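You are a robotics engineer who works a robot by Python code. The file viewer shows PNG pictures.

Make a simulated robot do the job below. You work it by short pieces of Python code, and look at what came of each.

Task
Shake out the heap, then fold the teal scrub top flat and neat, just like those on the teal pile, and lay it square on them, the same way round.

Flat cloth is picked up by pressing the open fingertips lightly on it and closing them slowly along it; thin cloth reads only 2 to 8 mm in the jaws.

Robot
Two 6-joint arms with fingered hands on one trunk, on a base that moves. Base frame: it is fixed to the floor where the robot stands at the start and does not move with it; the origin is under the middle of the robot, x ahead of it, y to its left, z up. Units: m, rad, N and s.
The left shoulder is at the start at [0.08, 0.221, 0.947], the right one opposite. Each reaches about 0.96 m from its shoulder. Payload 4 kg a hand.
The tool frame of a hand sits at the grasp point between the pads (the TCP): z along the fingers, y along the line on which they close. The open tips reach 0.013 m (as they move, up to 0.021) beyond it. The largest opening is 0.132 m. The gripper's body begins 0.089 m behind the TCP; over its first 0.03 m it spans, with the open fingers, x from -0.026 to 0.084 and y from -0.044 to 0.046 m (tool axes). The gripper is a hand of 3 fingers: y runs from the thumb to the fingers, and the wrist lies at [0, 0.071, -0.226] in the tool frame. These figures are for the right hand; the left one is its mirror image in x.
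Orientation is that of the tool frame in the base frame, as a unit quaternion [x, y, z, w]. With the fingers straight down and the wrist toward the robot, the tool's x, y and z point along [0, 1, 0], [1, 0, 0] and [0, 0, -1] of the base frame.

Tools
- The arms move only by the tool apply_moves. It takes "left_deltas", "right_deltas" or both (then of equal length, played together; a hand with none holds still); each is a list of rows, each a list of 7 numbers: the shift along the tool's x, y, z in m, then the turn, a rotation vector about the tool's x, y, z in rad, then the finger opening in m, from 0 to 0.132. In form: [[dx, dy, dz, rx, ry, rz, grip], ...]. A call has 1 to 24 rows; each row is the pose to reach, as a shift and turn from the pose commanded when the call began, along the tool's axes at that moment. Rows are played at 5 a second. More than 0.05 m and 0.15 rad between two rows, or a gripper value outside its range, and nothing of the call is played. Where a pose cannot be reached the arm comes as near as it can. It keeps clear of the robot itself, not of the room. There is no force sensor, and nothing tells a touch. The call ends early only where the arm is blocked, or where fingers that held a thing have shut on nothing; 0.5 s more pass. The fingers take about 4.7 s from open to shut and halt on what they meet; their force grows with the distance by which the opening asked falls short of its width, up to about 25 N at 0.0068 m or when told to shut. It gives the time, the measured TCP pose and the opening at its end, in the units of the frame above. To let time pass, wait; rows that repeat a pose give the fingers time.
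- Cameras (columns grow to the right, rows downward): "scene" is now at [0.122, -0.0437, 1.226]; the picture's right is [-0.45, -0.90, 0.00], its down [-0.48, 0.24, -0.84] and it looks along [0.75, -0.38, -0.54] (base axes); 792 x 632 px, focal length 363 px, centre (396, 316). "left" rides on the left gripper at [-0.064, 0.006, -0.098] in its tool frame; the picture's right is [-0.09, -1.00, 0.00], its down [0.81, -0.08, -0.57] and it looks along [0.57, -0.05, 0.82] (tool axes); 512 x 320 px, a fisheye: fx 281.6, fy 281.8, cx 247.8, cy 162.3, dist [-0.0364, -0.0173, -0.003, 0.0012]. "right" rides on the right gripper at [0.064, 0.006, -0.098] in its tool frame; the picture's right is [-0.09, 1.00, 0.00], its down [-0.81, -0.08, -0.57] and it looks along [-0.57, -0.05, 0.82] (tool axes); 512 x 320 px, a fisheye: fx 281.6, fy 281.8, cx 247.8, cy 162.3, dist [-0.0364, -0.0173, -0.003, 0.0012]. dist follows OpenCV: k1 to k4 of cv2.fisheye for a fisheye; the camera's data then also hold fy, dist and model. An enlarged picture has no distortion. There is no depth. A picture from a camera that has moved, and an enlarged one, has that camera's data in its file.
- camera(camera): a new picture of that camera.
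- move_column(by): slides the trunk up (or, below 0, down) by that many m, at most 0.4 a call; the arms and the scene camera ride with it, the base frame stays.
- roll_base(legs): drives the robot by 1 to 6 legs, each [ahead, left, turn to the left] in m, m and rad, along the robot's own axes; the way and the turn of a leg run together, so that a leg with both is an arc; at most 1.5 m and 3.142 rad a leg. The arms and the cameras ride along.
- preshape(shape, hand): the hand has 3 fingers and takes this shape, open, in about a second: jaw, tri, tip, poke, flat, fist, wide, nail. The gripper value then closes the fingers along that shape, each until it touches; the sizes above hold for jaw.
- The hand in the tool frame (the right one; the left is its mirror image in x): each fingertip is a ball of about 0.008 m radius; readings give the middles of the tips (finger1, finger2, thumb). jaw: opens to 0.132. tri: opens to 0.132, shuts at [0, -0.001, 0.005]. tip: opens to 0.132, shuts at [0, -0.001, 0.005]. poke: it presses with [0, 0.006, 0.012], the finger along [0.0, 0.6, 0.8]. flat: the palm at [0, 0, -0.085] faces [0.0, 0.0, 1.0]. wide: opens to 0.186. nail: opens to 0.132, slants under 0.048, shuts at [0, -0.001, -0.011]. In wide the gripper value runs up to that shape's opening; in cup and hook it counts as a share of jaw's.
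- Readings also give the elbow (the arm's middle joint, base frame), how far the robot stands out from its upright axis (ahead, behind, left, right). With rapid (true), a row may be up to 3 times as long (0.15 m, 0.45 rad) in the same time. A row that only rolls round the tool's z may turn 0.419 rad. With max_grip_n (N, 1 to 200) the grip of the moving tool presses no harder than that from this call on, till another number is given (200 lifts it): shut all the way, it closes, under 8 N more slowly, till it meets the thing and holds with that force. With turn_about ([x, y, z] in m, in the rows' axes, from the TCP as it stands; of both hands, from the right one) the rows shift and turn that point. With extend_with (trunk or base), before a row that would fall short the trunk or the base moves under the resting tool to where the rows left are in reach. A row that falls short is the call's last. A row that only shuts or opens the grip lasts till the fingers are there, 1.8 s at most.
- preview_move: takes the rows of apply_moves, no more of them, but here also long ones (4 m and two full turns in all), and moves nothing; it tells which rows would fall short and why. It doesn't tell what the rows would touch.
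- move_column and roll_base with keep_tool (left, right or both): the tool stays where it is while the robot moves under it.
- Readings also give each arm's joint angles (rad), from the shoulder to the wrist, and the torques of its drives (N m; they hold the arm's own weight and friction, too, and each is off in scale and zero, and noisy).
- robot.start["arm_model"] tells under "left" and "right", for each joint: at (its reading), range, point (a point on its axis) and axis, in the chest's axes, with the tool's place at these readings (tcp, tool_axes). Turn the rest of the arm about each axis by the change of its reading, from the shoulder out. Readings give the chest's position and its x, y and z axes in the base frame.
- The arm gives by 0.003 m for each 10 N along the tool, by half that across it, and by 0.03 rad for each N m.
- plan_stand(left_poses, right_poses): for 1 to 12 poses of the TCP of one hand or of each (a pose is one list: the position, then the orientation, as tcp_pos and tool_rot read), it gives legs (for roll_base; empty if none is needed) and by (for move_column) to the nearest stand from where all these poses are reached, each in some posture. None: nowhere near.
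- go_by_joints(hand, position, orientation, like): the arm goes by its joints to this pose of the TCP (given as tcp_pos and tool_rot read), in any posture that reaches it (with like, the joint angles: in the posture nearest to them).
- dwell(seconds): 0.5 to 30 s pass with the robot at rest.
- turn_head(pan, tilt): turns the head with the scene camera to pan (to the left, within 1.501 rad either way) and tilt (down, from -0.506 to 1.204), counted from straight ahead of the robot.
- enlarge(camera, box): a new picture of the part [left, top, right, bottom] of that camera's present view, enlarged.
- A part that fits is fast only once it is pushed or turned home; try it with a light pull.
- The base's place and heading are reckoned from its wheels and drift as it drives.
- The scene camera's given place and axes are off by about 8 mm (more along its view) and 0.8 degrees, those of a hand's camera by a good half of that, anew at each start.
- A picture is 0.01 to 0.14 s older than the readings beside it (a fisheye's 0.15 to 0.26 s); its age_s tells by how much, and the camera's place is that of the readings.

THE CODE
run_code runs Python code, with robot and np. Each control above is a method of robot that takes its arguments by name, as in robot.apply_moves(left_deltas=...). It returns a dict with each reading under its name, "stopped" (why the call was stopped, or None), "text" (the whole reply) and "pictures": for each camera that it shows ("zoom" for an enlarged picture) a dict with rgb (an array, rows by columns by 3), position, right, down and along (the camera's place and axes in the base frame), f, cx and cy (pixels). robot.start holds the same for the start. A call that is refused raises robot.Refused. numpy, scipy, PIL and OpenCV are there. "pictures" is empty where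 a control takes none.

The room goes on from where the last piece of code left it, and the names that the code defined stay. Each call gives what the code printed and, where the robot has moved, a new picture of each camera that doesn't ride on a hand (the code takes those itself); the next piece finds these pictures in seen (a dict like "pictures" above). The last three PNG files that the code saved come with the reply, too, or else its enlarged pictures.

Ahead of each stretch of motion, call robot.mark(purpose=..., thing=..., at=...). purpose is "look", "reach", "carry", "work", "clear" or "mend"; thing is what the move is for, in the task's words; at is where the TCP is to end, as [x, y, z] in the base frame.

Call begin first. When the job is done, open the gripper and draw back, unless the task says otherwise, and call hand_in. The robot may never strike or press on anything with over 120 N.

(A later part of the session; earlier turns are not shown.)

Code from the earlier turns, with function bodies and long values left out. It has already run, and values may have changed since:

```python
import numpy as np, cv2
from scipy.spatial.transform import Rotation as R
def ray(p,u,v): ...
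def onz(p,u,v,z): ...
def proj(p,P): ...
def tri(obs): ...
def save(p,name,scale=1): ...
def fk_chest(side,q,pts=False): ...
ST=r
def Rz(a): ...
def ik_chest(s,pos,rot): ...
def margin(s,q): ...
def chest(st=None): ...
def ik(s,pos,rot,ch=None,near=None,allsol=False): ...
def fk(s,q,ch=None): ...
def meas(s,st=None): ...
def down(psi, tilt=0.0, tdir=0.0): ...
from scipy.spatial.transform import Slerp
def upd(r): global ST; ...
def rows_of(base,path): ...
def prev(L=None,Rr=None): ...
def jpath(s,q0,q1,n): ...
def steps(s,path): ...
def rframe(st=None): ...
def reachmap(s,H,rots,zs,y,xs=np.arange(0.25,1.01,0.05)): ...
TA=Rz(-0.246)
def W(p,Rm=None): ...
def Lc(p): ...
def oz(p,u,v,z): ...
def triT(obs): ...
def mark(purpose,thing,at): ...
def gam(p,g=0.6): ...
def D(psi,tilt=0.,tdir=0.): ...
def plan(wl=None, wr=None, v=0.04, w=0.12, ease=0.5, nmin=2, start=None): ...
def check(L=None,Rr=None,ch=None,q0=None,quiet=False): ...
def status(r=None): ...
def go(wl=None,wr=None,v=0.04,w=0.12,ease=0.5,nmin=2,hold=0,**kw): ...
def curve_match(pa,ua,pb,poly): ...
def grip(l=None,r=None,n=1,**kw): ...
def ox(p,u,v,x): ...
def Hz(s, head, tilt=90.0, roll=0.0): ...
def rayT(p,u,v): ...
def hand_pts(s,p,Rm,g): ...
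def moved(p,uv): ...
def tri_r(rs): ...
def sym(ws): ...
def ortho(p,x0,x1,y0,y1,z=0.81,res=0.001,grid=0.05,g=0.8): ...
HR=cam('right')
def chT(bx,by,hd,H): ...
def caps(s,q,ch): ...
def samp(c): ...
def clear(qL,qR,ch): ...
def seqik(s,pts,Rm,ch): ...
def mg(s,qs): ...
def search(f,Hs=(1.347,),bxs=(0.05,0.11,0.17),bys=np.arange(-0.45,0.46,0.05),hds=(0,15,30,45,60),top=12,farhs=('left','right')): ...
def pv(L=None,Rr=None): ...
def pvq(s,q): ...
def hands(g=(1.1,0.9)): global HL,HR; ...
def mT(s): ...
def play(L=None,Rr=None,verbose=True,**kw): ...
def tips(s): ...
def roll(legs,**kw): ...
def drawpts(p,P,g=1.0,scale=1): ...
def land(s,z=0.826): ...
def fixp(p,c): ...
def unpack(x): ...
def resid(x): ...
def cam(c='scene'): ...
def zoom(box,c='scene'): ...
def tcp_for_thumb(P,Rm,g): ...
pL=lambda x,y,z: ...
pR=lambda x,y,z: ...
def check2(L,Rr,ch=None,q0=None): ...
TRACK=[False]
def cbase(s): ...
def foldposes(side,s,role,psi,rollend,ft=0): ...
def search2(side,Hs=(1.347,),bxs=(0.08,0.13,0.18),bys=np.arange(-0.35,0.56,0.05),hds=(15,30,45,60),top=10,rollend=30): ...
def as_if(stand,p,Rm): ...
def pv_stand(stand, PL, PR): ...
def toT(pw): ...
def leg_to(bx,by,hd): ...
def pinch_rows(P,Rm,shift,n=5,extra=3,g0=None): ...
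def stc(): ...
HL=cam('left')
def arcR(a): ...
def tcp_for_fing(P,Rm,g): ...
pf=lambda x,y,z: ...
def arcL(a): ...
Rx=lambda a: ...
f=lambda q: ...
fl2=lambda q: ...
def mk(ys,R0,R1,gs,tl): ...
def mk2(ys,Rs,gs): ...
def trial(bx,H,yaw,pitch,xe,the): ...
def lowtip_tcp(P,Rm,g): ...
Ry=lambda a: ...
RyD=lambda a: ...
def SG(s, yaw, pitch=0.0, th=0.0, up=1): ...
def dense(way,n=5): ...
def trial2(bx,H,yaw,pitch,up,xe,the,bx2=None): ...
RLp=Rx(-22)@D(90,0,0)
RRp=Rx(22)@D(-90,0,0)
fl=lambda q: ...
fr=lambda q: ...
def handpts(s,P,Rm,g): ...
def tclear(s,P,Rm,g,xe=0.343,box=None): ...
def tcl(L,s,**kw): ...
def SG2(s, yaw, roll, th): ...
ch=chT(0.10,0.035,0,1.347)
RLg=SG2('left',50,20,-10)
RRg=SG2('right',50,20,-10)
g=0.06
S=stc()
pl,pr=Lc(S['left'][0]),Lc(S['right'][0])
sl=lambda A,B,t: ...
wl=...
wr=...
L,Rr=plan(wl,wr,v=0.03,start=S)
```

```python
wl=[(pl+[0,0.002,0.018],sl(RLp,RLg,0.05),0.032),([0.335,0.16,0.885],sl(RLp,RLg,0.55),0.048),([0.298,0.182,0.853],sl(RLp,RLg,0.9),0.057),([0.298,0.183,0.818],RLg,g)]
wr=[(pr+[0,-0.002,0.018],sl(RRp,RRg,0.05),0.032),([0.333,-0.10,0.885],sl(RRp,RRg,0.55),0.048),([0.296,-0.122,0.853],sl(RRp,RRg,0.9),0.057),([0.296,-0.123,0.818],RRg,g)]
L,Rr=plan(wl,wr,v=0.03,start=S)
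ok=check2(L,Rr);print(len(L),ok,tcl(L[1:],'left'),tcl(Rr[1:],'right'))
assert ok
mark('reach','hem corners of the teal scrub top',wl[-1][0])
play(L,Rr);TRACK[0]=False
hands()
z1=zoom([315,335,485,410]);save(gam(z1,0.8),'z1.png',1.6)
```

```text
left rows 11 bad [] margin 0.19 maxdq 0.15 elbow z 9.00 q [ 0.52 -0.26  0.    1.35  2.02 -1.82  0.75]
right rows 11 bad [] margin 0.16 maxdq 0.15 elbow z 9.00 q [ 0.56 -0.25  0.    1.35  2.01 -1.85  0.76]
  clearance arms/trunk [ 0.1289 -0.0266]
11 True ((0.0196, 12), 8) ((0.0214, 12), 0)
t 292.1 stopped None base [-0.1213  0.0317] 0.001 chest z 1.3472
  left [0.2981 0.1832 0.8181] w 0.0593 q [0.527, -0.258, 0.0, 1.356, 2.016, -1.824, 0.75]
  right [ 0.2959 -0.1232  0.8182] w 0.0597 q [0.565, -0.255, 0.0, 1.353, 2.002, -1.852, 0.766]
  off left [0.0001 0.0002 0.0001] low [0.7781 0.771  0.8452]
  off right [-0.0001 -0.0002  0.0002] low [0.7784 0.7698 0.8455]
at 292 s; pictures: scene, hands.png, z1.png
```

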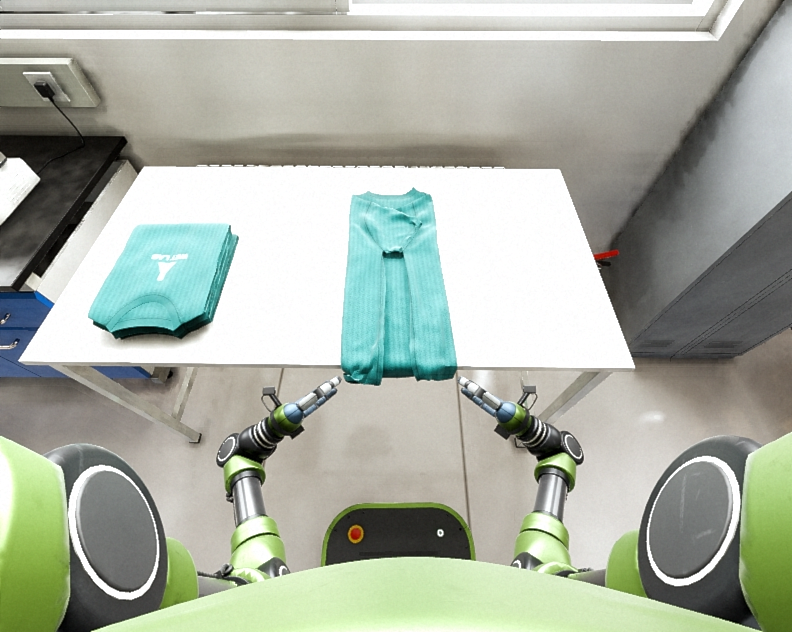

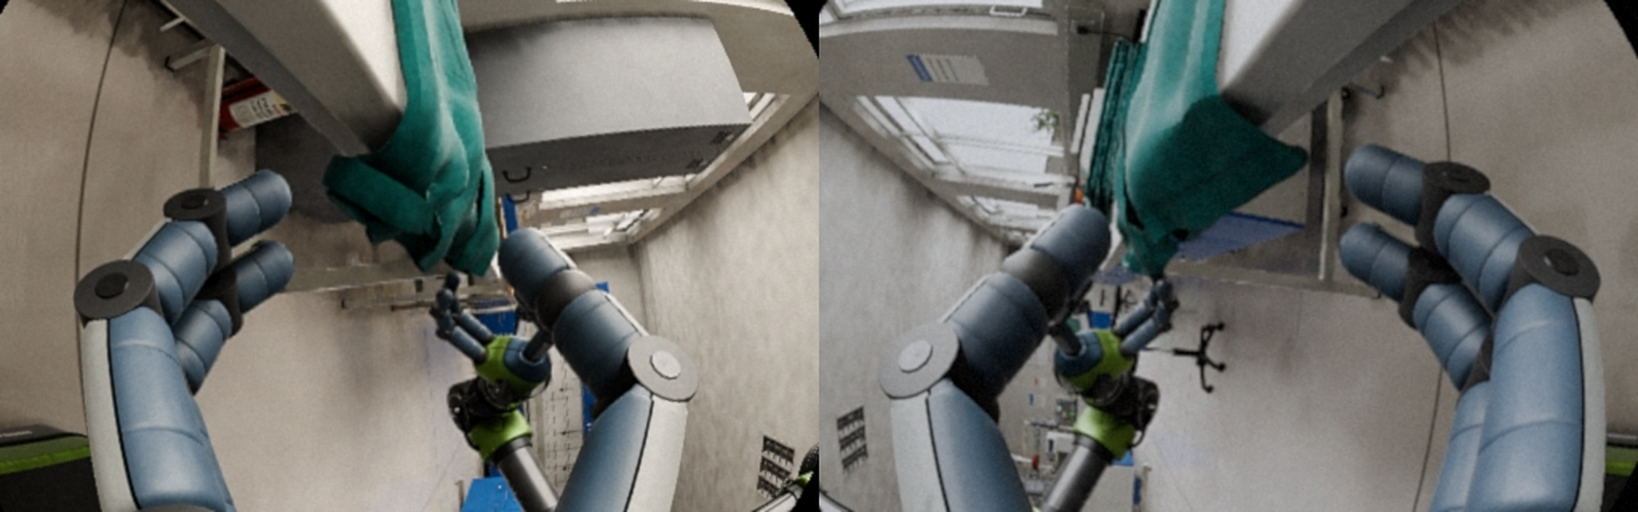

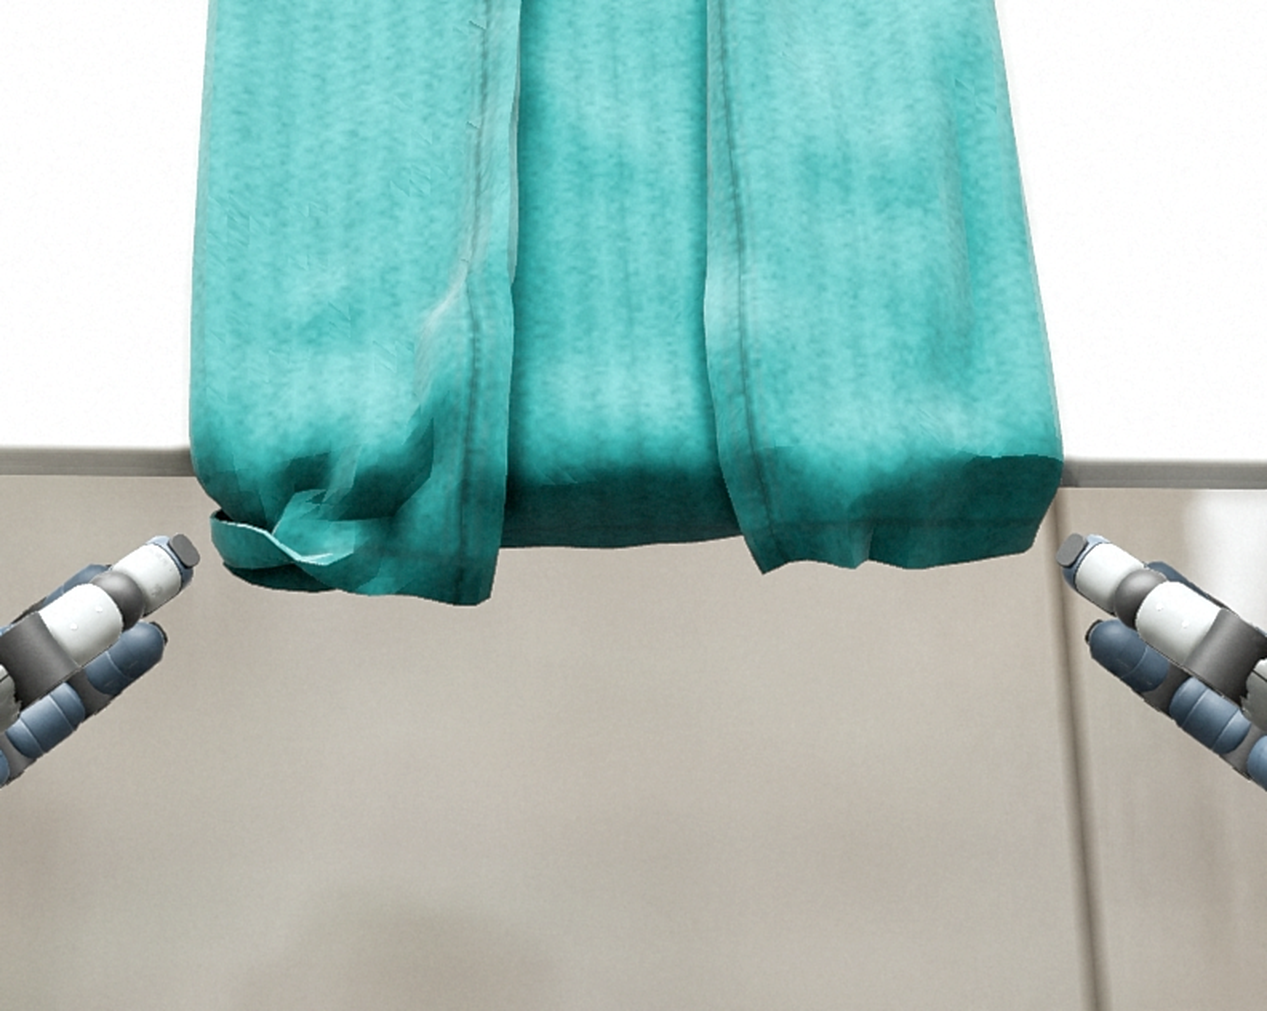

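```python
k=1.6
print('L corner',triT([(z1,225/k,570/k),(HL,327/k,182/k)]))
print('L edge',triT([(z1,190/k,450/k),(HL,404/k,110/k)]))
print('R corner',triT([(z1,1031/k,552/k),(HR,(1306-819)/k,156/k)]))
print('R edge',triT([(z1,1062/k,460/k),(HR,(1222-819)/k,95/k)]))
print('L flap inner',triT([(z1,488/k,602/k),(HL,425/k,272/k)]))
zl=zoom([170,30,350,200],'left');zr=zoom([160,20,340,190],'right')
save(np.hstack([np.rot90(gam(zl,0.6),1),np.rot90(gam(zr,0.6),-1)]),'zz.png',1.5)
print(tips('left'),tips('right'))
for uv,P in (((183,548),tips('left')[2]),((1073,548),tips('right')[2])): print(np.array(uv)/k,proj(z1,W(P)[None]))
```

```text
L corner (array([0.3275, 0.1599, 0.7872]), array([0.0049, 0.0049]))
L edge (array([0.3489, 0.1678, 0.822 ]), array([0.0008, 0.0008]))
R corner (array([ 0.3294, -0.1016,  0.7851]), array([0.0025, 0.0025]))
R edge (array([ 0.3432, -0.1079,  0.8199]), array([0.0004, 0.0004]))
L flap inner (array([0.3042, 0.0735, 0.8026]), array([0.0001, 0.0001]))
[[0.3169 0.1996 0.7861]
 [0.2991 0.1844 0.779 ]
 [0.2942 0.1671 0.8532]] [[ 0.3143 -0.1396  0.7864]
 [ 0.2969 -0.1259  0.7778]
 [ 0.2919 -0.107   0.8535]]
[114.375 342.5  ] [[102.4489 356.4951]]
[670.625 342.5  ] [[683.0307 355.2931]]
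at 292 s; pictures: zz.png
```

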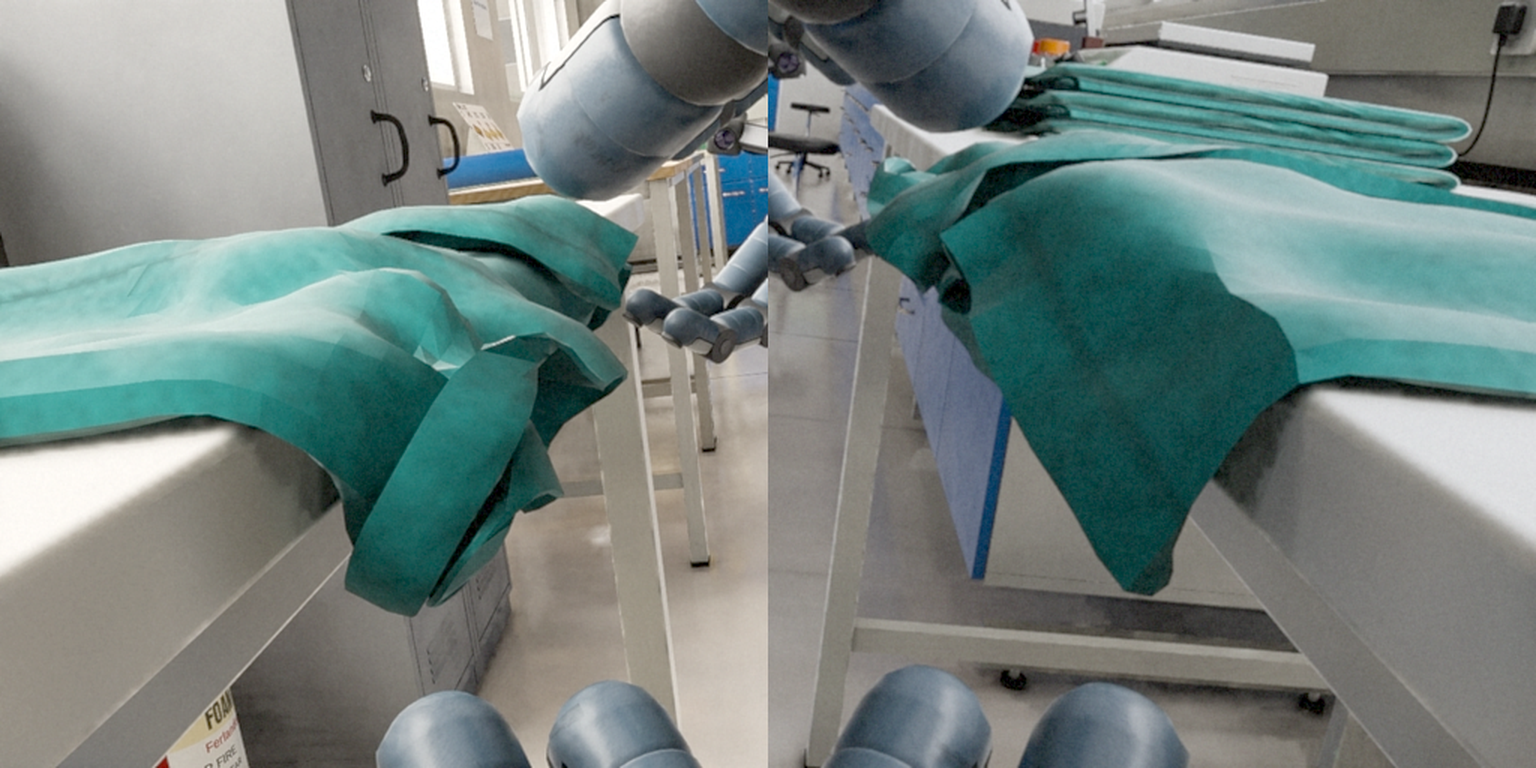

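```python
def atF(F,Rm,g): return (np.array(F,float)-Rm@[0,g/2+0.008,0.005],Rm,g)
def scoop(s,yF,xe,th0=-28,ro=28):
    sg=1 if s=='left' else -1
    R0=SG2(s,50,ro,th0);R1=SG2(s,50,ro-3,th0+5);R2=SG2(s,50,22,-15);R3=SG2(s,50,20,-8)
    A=[atF([xe-0.020,yF+sg*0.04,0.770],R0,0.06),atF([xe-0.007,yF+sg*0.012,0.768],R0,0.06),atF([xe-0.006,yF,0.771],R0,0.06)]
    B=[atF([xe-0.012,yF,0.783],R1,0.05),atF([xe-0.021,yF,0.797],R2,0.036),atF([xe-0.026,yF,0.809],R3,0.02)]
    return A,B
AL,BL=scoop('left',0.140,0.348);AR,BR=scoop('right',-0.082,0.343)
L,Rr=plan(AL+BL,AR+BR,v=0.008)
print(len(L),check2(L,Rr),tcl(L,'left',xe=0.348),tcl(Rr,'right',xe=0.343))
for a in AL+BL:
    Q,r_=handpts('left',*a);print(np.round(a[0],3),'f',np.round(Q[[8,12]],3).tolist(),'th',np.round(Q[16],3),tclear('left',*a,xe=0.348))
```

```text
left rows 15 bad [] margin 0.10 maxdq 0.13 elbow z 9.00 q [ 0.31 -0.28  0.    1.42  2.1  -1.61  0.72]
right rows 15 bad [] margin 0.07 maxdq 0.13 elbow z 9.00 q [ 0.36 -0.29  0.    1.42  2.08 -1.65  0.74]
  clearance arms/trunk [ 0.1328 -0.0111]
15 True ((0.0035, 12), 11) ((0.0035, 8), 11)
[0.309 0.166 0.8  ] f [[0.322, 0.173, 0.762], [0.334, 0.187, 0.778]] th [0.296 0.145 0.829] (0.02, 12)
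[0.322 0.138 0.798] f [[0.335, 0.145, 0.76], [0.347, 0.159, 0.776]] th [0.309 0.117 0.827] (0.0185, 12)
[0.323 0.126 0.801] f [[0.336, 0.133, 0.763], [0.348, 0.147, 0.779]] th [0.31  0.105 0.83 ] (0.0155, 12)
[0.321 0.13  0.811] f [[0.329, 0.133, 0.776], [0.343, 0.147, 0.79]] th [0.312 0.113 0.838] (0.0053, 12)
[0.317 0.134 0.821] f [[0.319, 0.133, 0.792], [0.335, 0.147, 0.802]] th [0.314 0.121 0.844] (0.0049, 12)
[0.316 0.137 0.827] f [[0.313, 0.133, 0.805], [0.331, 0.147, 0.813]] th [0.317 0.128 0.843] (0.0093, 12)
at 292 s; pictures: none, as the robot has not moved
```

```python
L,Rr=plan(AL,AR,v=0.012)
assert check2(L,Rr)
mark('reach','hem corners of the teal scrub top',AL[-1][0])
play(L,Rr)
zl=zoom([150,30,370,240],'left');zr=zoom([140,20,360,230],'right')
save(np.hstack([np.rot90(gam(zl,0.6),1),np.rot90(gam(zr,0.6),-1)]),'zz.png',1.5)
z1=zoom([315,335,485,410]);save(gam(z1,0.8),'z1.png',1.3)
```

```text
left rows 8 bad [] margin 0.11 maxdq 0.16 elbow z 9.00 q [ 0.24 -0.17  0.    1.15  2.06 -1.77  0.2 ]
right rows 8 bad [] margin 0.07 maxdq 0.16 elbow z 9.00 q [ 0.29 -0.18  0.    1.16  2.03 -1.81  0.21]
  clearance arms/trunk [ 0.1324 -0.0104]
t 294.1 stopped None base [-0.1213  0.0317] 0.001 chest z 1.3472
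  left [0.3225 0.1254 0.8   ] w 0.0593 q [0.243, -0.182, 0.0, 1.161, 2.056, -1.766, 0.204]
  right [ 0.3177 -0.0679  0.7999] w 0.0597 q [0.297, -0.187, 0.0, 1.166, 2.03, -1.805, 0.225]
  off left [-0.0001 -0.0001 -0.0007] low [0.7695 0.7554 0.822 ]
  off right [ 0.0001 -0.0003 -0.0008] low [0.7693 0.7543 0.8221]
at 294 s; pictures: scene, zz.png, z1.png
```

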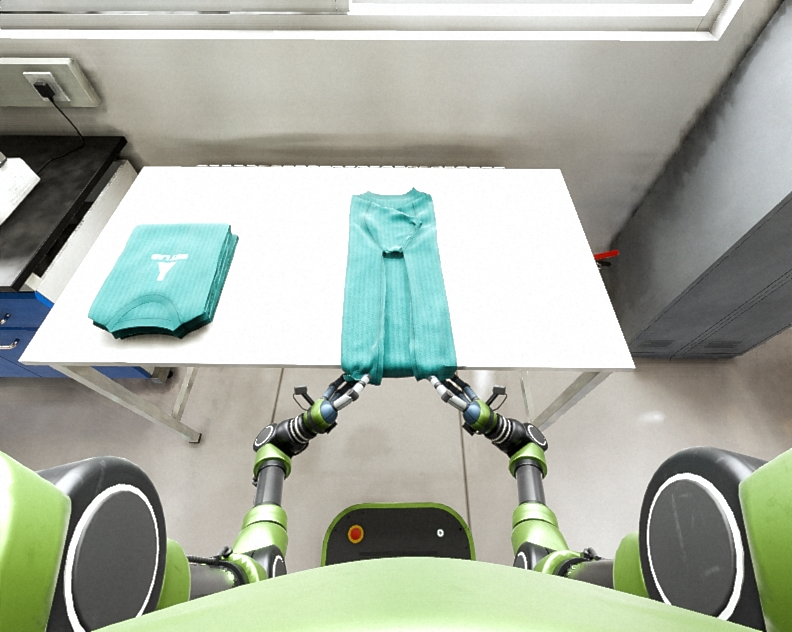

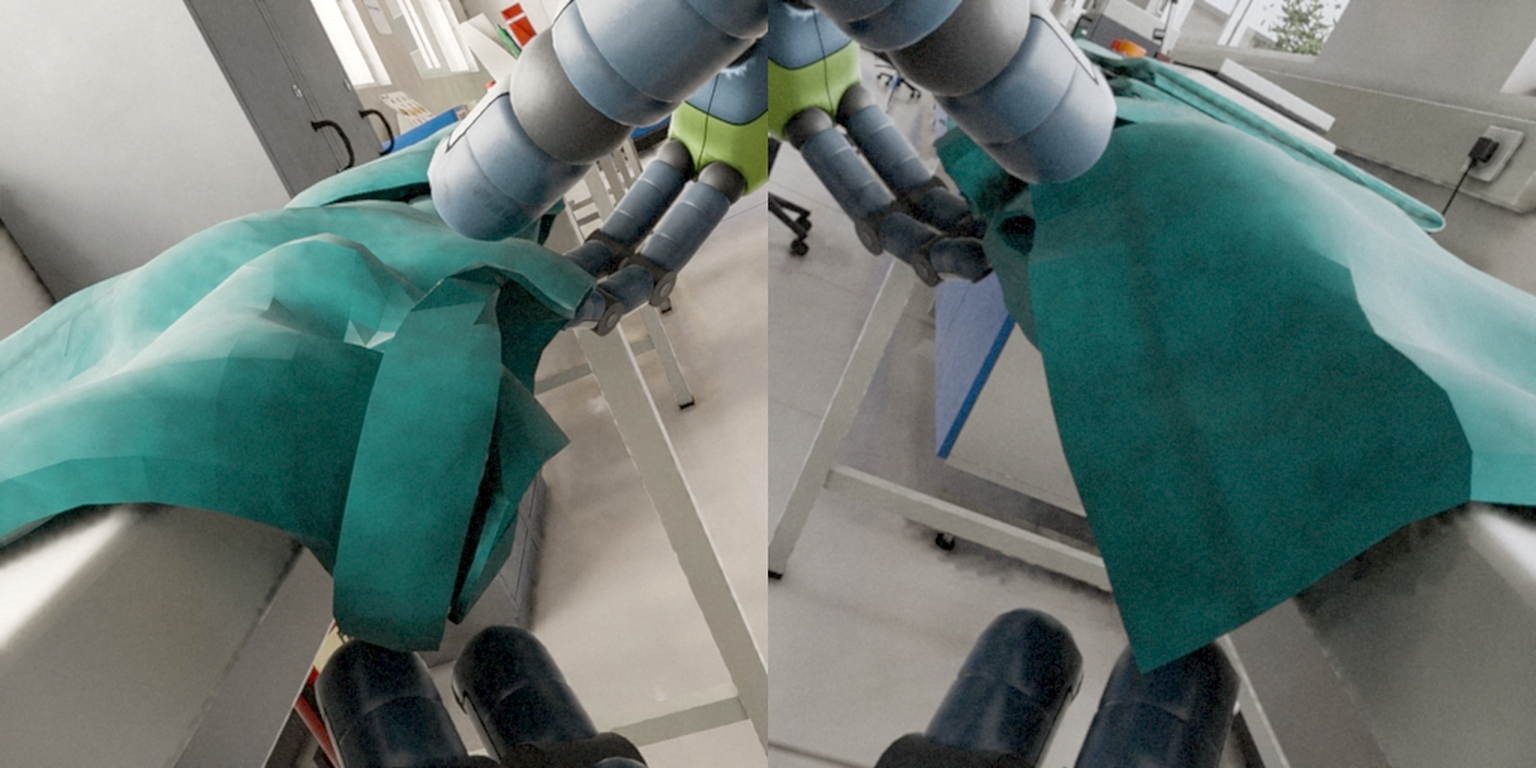

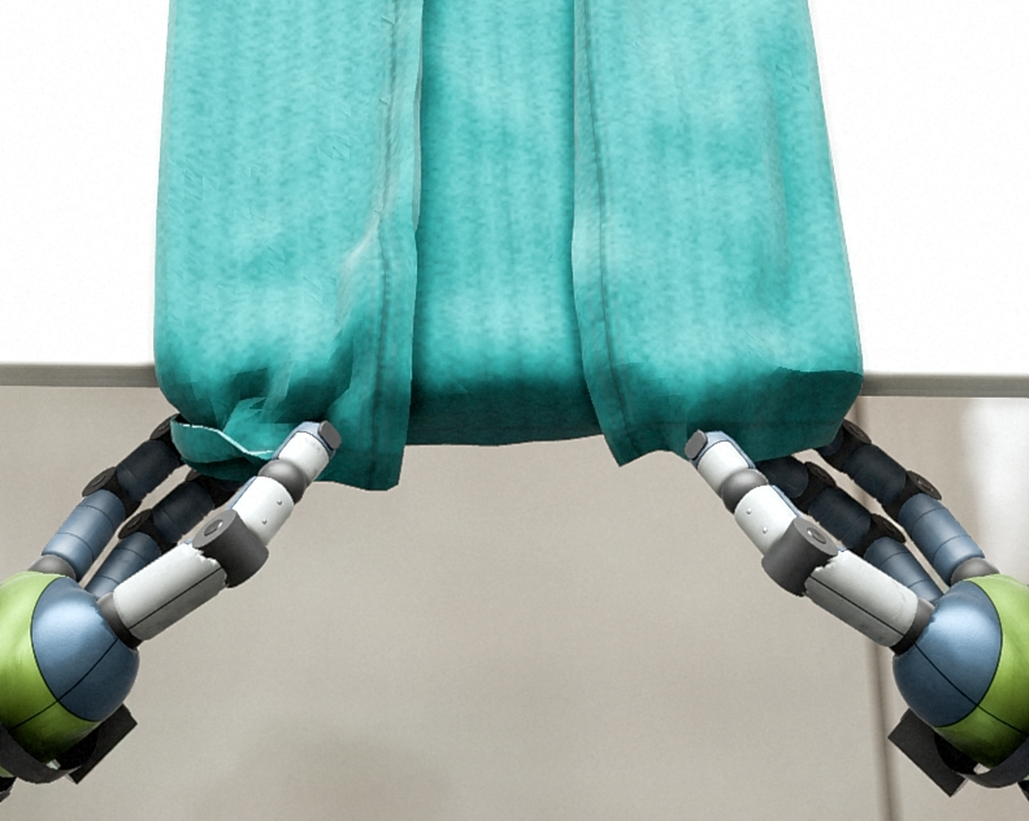

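```python
def scoopB(s,yF,xe):
    R1=SG2(s,50,27,-26);R2=SG2(s,50,24,-20);R3=SG2(s,50,20,-10)
    return [atF([xe-0.013,yF,0.783],R1,0.048),atF([xe-0.0225,yF,0.797],R2,0.036),atF([xe-0.0245,yF,0.811],R3,0.024)]
BL=scoopB('left',0.140,0.348);BR=scoopB('right',-0.082,0.343)
L,Rr=plan(BL,BR,v=0.005,start=stc())
print(len(L),check2(L,Rr),tcl(L,'left',xe=0.348),tcl(Rr,'right',xe=0.343))
play(L,Rr)
zl=zoom([150,30,370,240],'left');zr=zoom([140,20,360,230],'right')
save(np.hstack([np.rot90(gam(zl,0.6),1),np.rot90(gam(zr,0.6),-1)]),'zz.png',1.5)
z1=zoom([315,335,485,410]);save(gam(z1,0.8),'z1.png',1.3)
```

```text
left rows 8 bad [] margin 0.24 maxdq 0.10 elbow z 9.00 q [ 0.3  -0.28  0.    1.41  2.11 -1.63  0.69]
right rows 8 bad [] margin 0.20 maxdq 0.10 elbow z 9.00 q [ 0.35 -0.28  0.    1.42  2.09 -1.67  0.71]
  clearance arms/trunk [ 0.1347 -0.0078]
8 True ((0.0045, 12), 2) ((0.0045, 8), 2)
t 296.5 stopped None base [-0.1213  0.0317] 0.001 chest z 1.3472
  left [0.3166 0.1367 0.8306] w 0.0242 q [0.311, -0.279, 0.0, 1.422, 2.093, -1.634, 0.698]
  right [ 0.3119 -0.0788  0.8304] w 0.0246 q [0.36, -0.286, 0.0, 1.421, 2.084, -1.669, 0.712]
  off left [-0.0002 -0.      0.0004] low [0.8073 0.7992 0.841 ]
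  off right [ 0.     -0.0001  0.0002] low [0.8079 0.7991 0.8416]
at 297 s; pictures: scene, zz.png, z1.png
```

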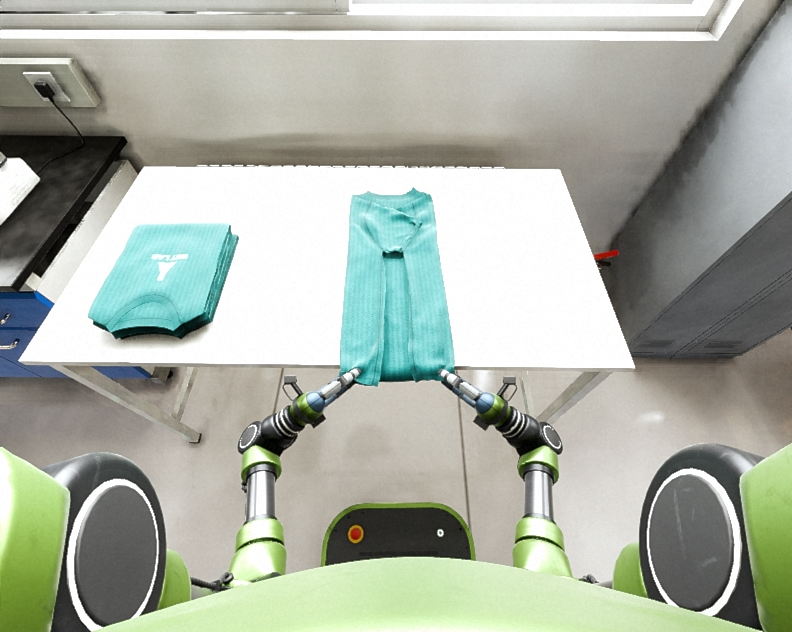

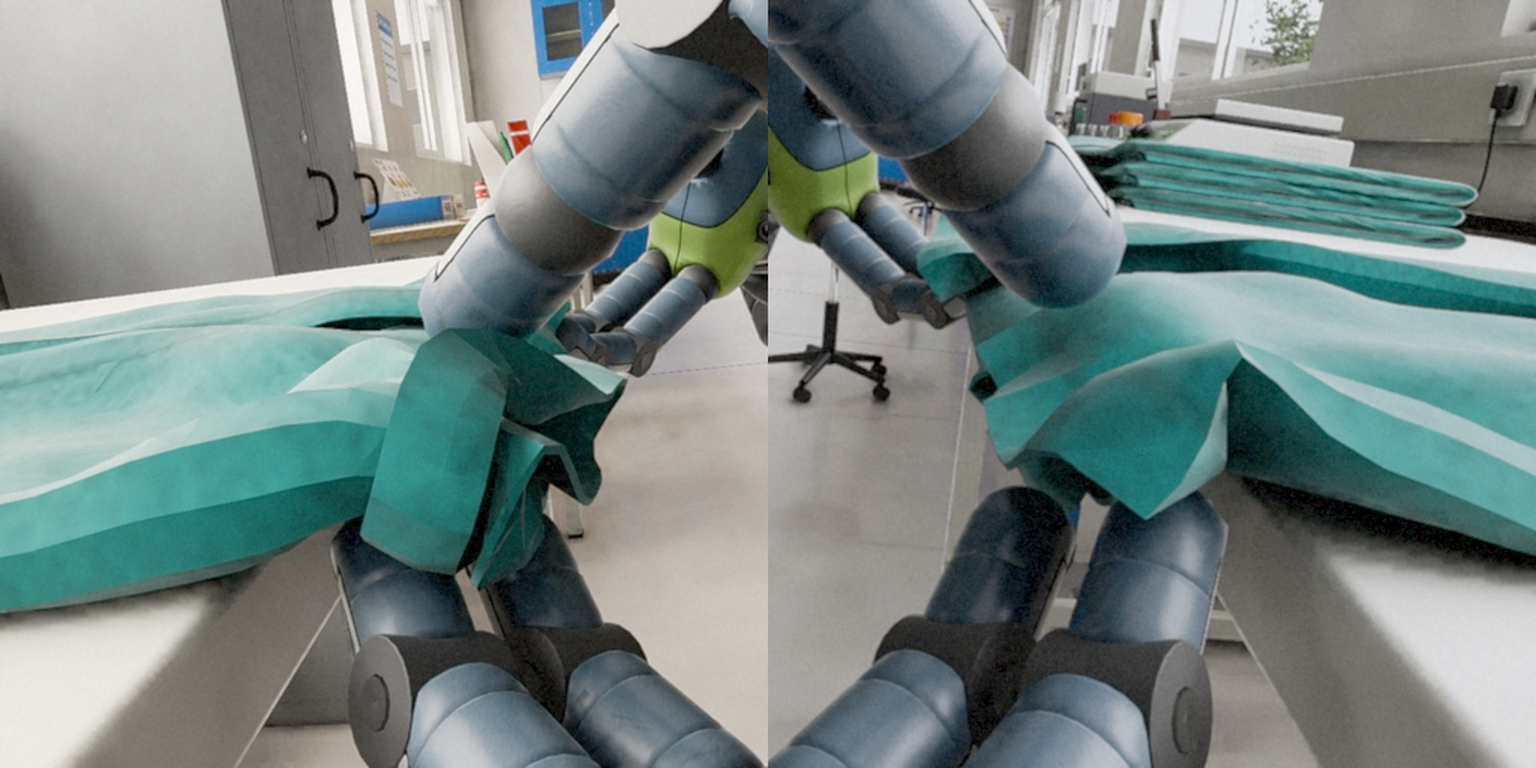

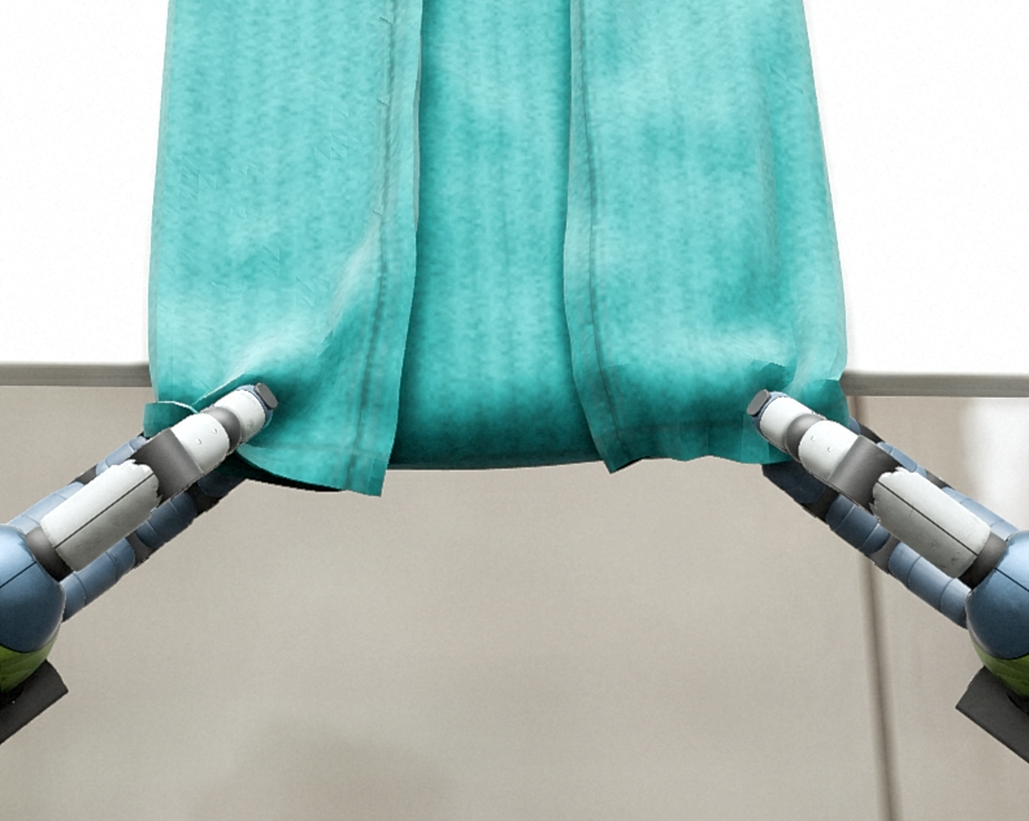

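```python
RLg=SG2('left',50,20,-6);RRg=SG2('right',50,20,-6)
eL=atF([0.348-0.023,0.140,0.822],RLg,0.0);eR=atF([0.343-0.0215,-0.082,0.822],RRg,0.0)
L,Rr=plan([eL],[eR],v=0.004,start=stc(),nmin=5)
print(tcl(L,'left',xe=0.348),tcl(Rr,'right',xe=0.343))
L=[(a[0],a[1],0.0) for a in L]+[(L[-1][0],L[-1][1],0.0)]*2;Rr=[(a[0],a[1],0.0) for a in Rr]+[(Rr[-1][0],Rr[-1][1],0.0)]*2
assert check2(L,Rr)
play(L,Rr);TRACK[0]=True
print(np.array(ST['left_fingertips']),np.array(ST['right_fingertips']))
zl=zoom([150,30,370,240],'left');zr=zoom([140,20,360,230],'right')
save(np.hstack([np.rot90(gam(zl,0.6),1),np.rot90(gam(zr,0.6),-1)]),'zz.png',1.5)
z1=zoom([315,335,485,410]);save(gam(z1,0.8),'z1.png',1.3)
```

```text
((0.0064, 12), 4) ((0.0049, 8), 4)
left rows 7 bad [] margin 0.39 maxdq 0.02 elbow z 9.00 q [ 0.32 -0.28  0.    1.45  2.08 -1.58  0.78]
right rows 7 bad [] margin 0.35 maxdq 0.02 elbow z 9.00 q [ 0.36 -0.29  0.    1.45  2.07 -1.62  0.8 ]
  clearance arms/trunk [ 0.1588 -0.0089]
t 298.7 stopped None base [-0.1213  0.0317] 0.001 chest z 1.3472
  left [0.321  0.1409 0.8302] w 0.0 q [0.319, -0.288, 0.0, 1.454, 2.084, -1.583, 0.773]
  right [ 0.3173 -0.0831  0.83  ] w 0.0 q [0.372, -0.29, 0.0, 1.459, 2.059, -1.62, 0.799]
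  off left [ 0.0002  0.0001 -0.0002] low [0.817  0.8117 0.8314]
  off right [-0.0001 -0.0003 -0.0004] low [0.8202 0.8165 0.8267]
[[-0.0132  0.0085  0.0061]
 [ 0.0117  0.0064  0.0053]
 [-0.0004 -0.0106  0.0046]] [[ 0.0116  0.0045  0.0055]
 [-0.0121  0.0007  0.0059]
 [-0.0003 -0.0058  0.0033]]
at 299 s; pictures: scene, zz.png, z1.png
```

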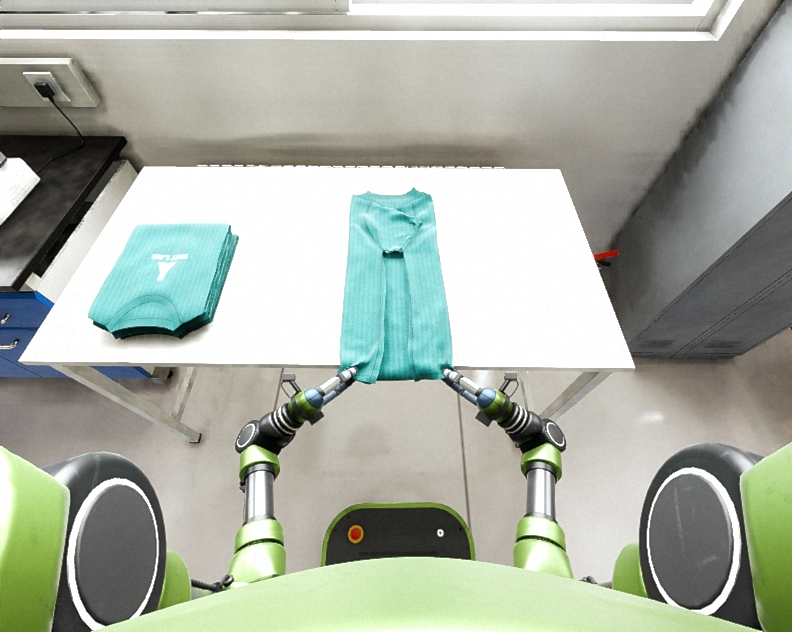

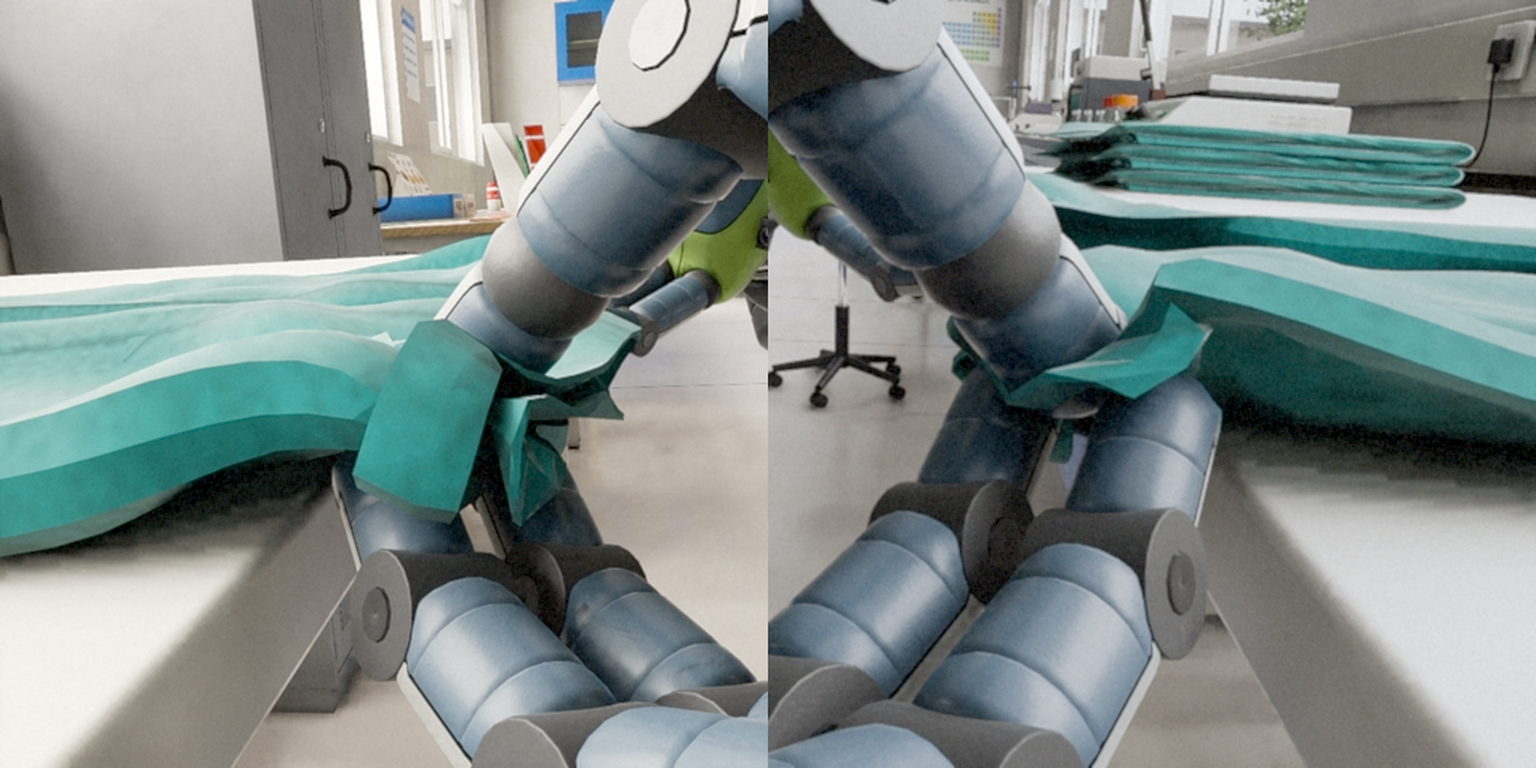

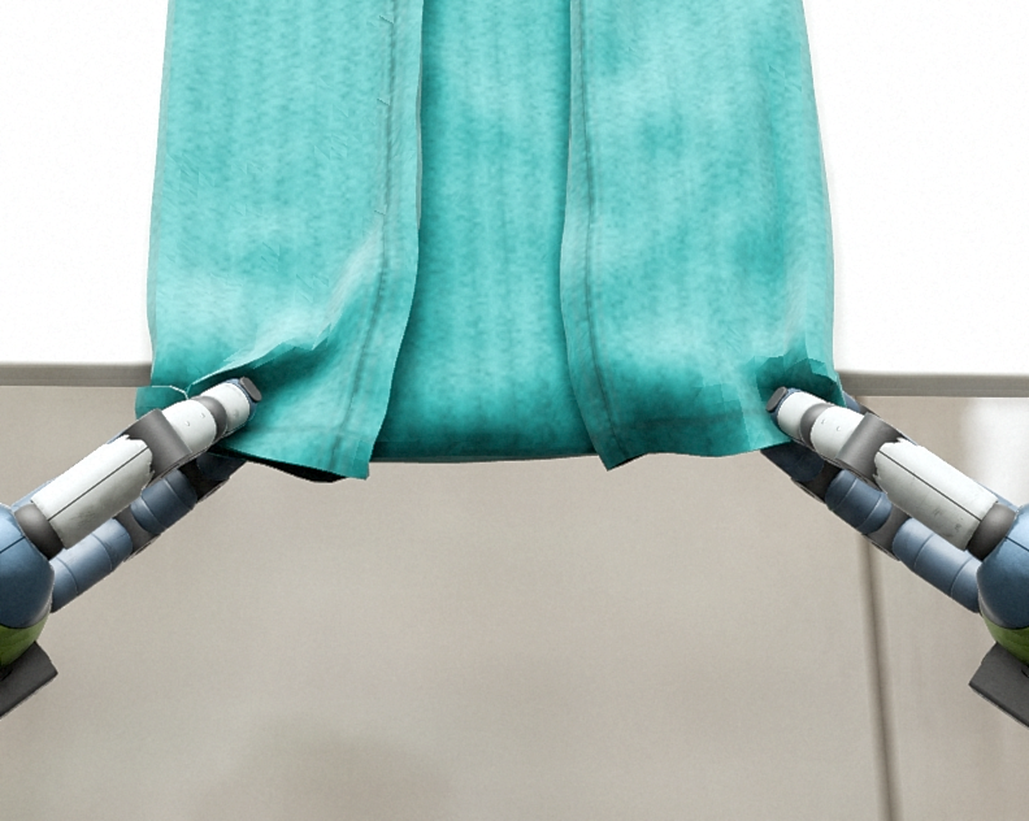

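```python
def hemway(seq,yc=0.031,half=0.1145):
    wl=[([x,yc+half+dy,z],SG2('left',50,ro,th),0.0) for x,z,th,ro,dy in seq]
    wr=[([x-0.003,yc-half+dy,z],SG2('right',50,ro,th),0.0) for x,z,th,ro,dy in seq]
    return wl,wr
wl,wr=hemway([(0.318,0.86,3,20,-0.001),(0.322,0.95,25,18,0.001),(0.345,1.03,42,15,0.003),(0.385,1.09,55,15,0.005)])
L,Rr=plan(wl,wr,v=0.025,start=stc())
print(len(L),check2(L,Rr),tcl(L,'left',xe=0.348),tcl(Rr,'right',xe=0.343))
```

```text
left rows 12 bad [] margin 0.07 maxdq 3.18 elbow z 9.00 q [ 0.24  0.08  0.    2.28 -2.03  1.33 -0.12]
right rows 12 bad [] margin 0.07 maxdq 3.18 elbow z 9.00 q [ 0.24  0.07  0.    2.3  -2.04  1.33 -0.12]
  clearance arms/trunk [ 0.1688 -0.0238]
12 False ((0.0144, 12), 0) ((0.0132, 8), 0)
at 299 s; pictures: none, as the robot has not moved
```

```python
def mainq(s,P,Rm,ch):
    qs=[q for q in ik(s,*W(P,Rm),ch,allsol=True) if q[5]<0 and q[6]>-0.5]
    return qs[0] if qs else None
for bx,x,z in ((-0.12,0.322,0.95),(-0.12,0.345,1.03),(-0.12,0.385,1.09),(0.12,0.625,1.09),(0.12,0.70,1.04),(0.12,0.76,0.95),(0.12,0.79,0.86)):
    ch=chT(bx,0.032,0,1.347);o=[]
    for ro in (15,30):
        best=None
        for th in range(0,125,5):
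            q=mainq('left',[x,0.148,z],SG2('left',50,ro,th),ch)
            if q is not None and margin('left',q)>0.08: best=(th,np.round(q[3:],2).tolist())
        o.append((ro,best))
    print(bx,x,z,o)
```

```text
-0.12 0.322 0.95 [(15, (70, [2.16, 1.1, -1.33, 2.89])), (30, (75, [2.04, 1.11, -1.59, 2.89]))]
-0.12 0.345 1.03 [(15, (55, [2.3, 1.18, -1.28, 2.83])), (30, (60, [2.21, 1.16, -1.55, 2.87]))]
-0.12 0.385 1.09 [(15, (45, [2.3, 1.21, -1.22, 2.81])), (30, (50, [2.23, 1.18, -1.51, 2.86]))]
0.12 0.625 1.09 [(15, (45, [2.3, 1.21, -1.22, 2.81])), (30, (50, [2.23, 1.18, -1.51, 2.86]))]
0.12 0.7 1.04 [(15, (55, [1.99, 1.14, -1.21, 2.85])), (30, (65, [1.82, 1.11, -1.52, 2.9]))]
0.12 0.76 0.95 [(15, (75, [1.52, 1.04, -1.24, 2.91])), (30, (90, [1.14, 1.03, -1.52, 2.9]))]
0.12 0.79 0.86 [(15, (95, [0.89, 0.99, -1.21, 2.89])), (30, (90, [0.54, 1.09, -1.31, 2.53]))]
at 299 s; pictures: none, as the robot has not moved
```

```python
wl,wr=hemway([(0.318,0.86,3,20,-0.001),(0.322,0.95,24,20,0.001),(0.345,1.03,36,21,0.003),(0.385,1.09,44,22,0.005)])
L,Rr=plan(wl,wr,v=0.025,start=stc())
assert check2(L,Rr)
mark('work','hem of the teal scrub top',wl[-1][0])
play(L,Rr)
print(np.array(ST['left_fingertips']),np.array(ST['right_fingertips']))
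hands();p=cam('scene')
z1=zoom([270,170,530,378]);save(gam(z1,0.8),'z1.png',1.3)
save(ortho(p,0.45,1.05,-0.2,0.32,z=0.828,res=0.0008),'o.png')
```

```text
left rows 12 bad [] margin 0.23 maxdq 0.23 elbow z 9.00 q [ 0.25  0.07  0.    2.28  1.22 -1.33  2.77]
right rows 12 bad [] margin 0.22 maxdq 0.23 elbow z 9.00 q [ 0.24  0.06  0.    2.3   1.21 -1.32  2.78]
  clearance arms/trunk [ 0.1688 -0.0235]
t 302.1 stopped None base [-0.1213  0.0317] 0.001 chest z 1.3472
  left [0.3852 0.1507 1.0898] w 0.0 q [0.253, 0.058, 0.0, 2.297, 1.222, -1.33, 2.784]
  right [ 0.3819 -0.078   1.0902] w 0.0 q [0.244, 0.049, 0.0, 2.311, 1.215, -1.326, 2.784]
  off left [ 0.0002  0.0002 -0.0002] low [1.0674 1.0788 1.0847]
  off right [-0.0001  0.0005  0.0002] low [1.0714 1.0836 1.084 ]
[[-0.0132  0.0085  0.0061]
 [ 0.0126  0.0056  0.0059]
 [-0.0003 -0.0092  0.0048]] [[ 0.0116  0.0045  0.0055]
 [-0.012   0.      0.0044]
 [-0.0003 -0.0058  0.0033]]
at 302 s; pictures: scene, hands.png, z1.png, o.png
```

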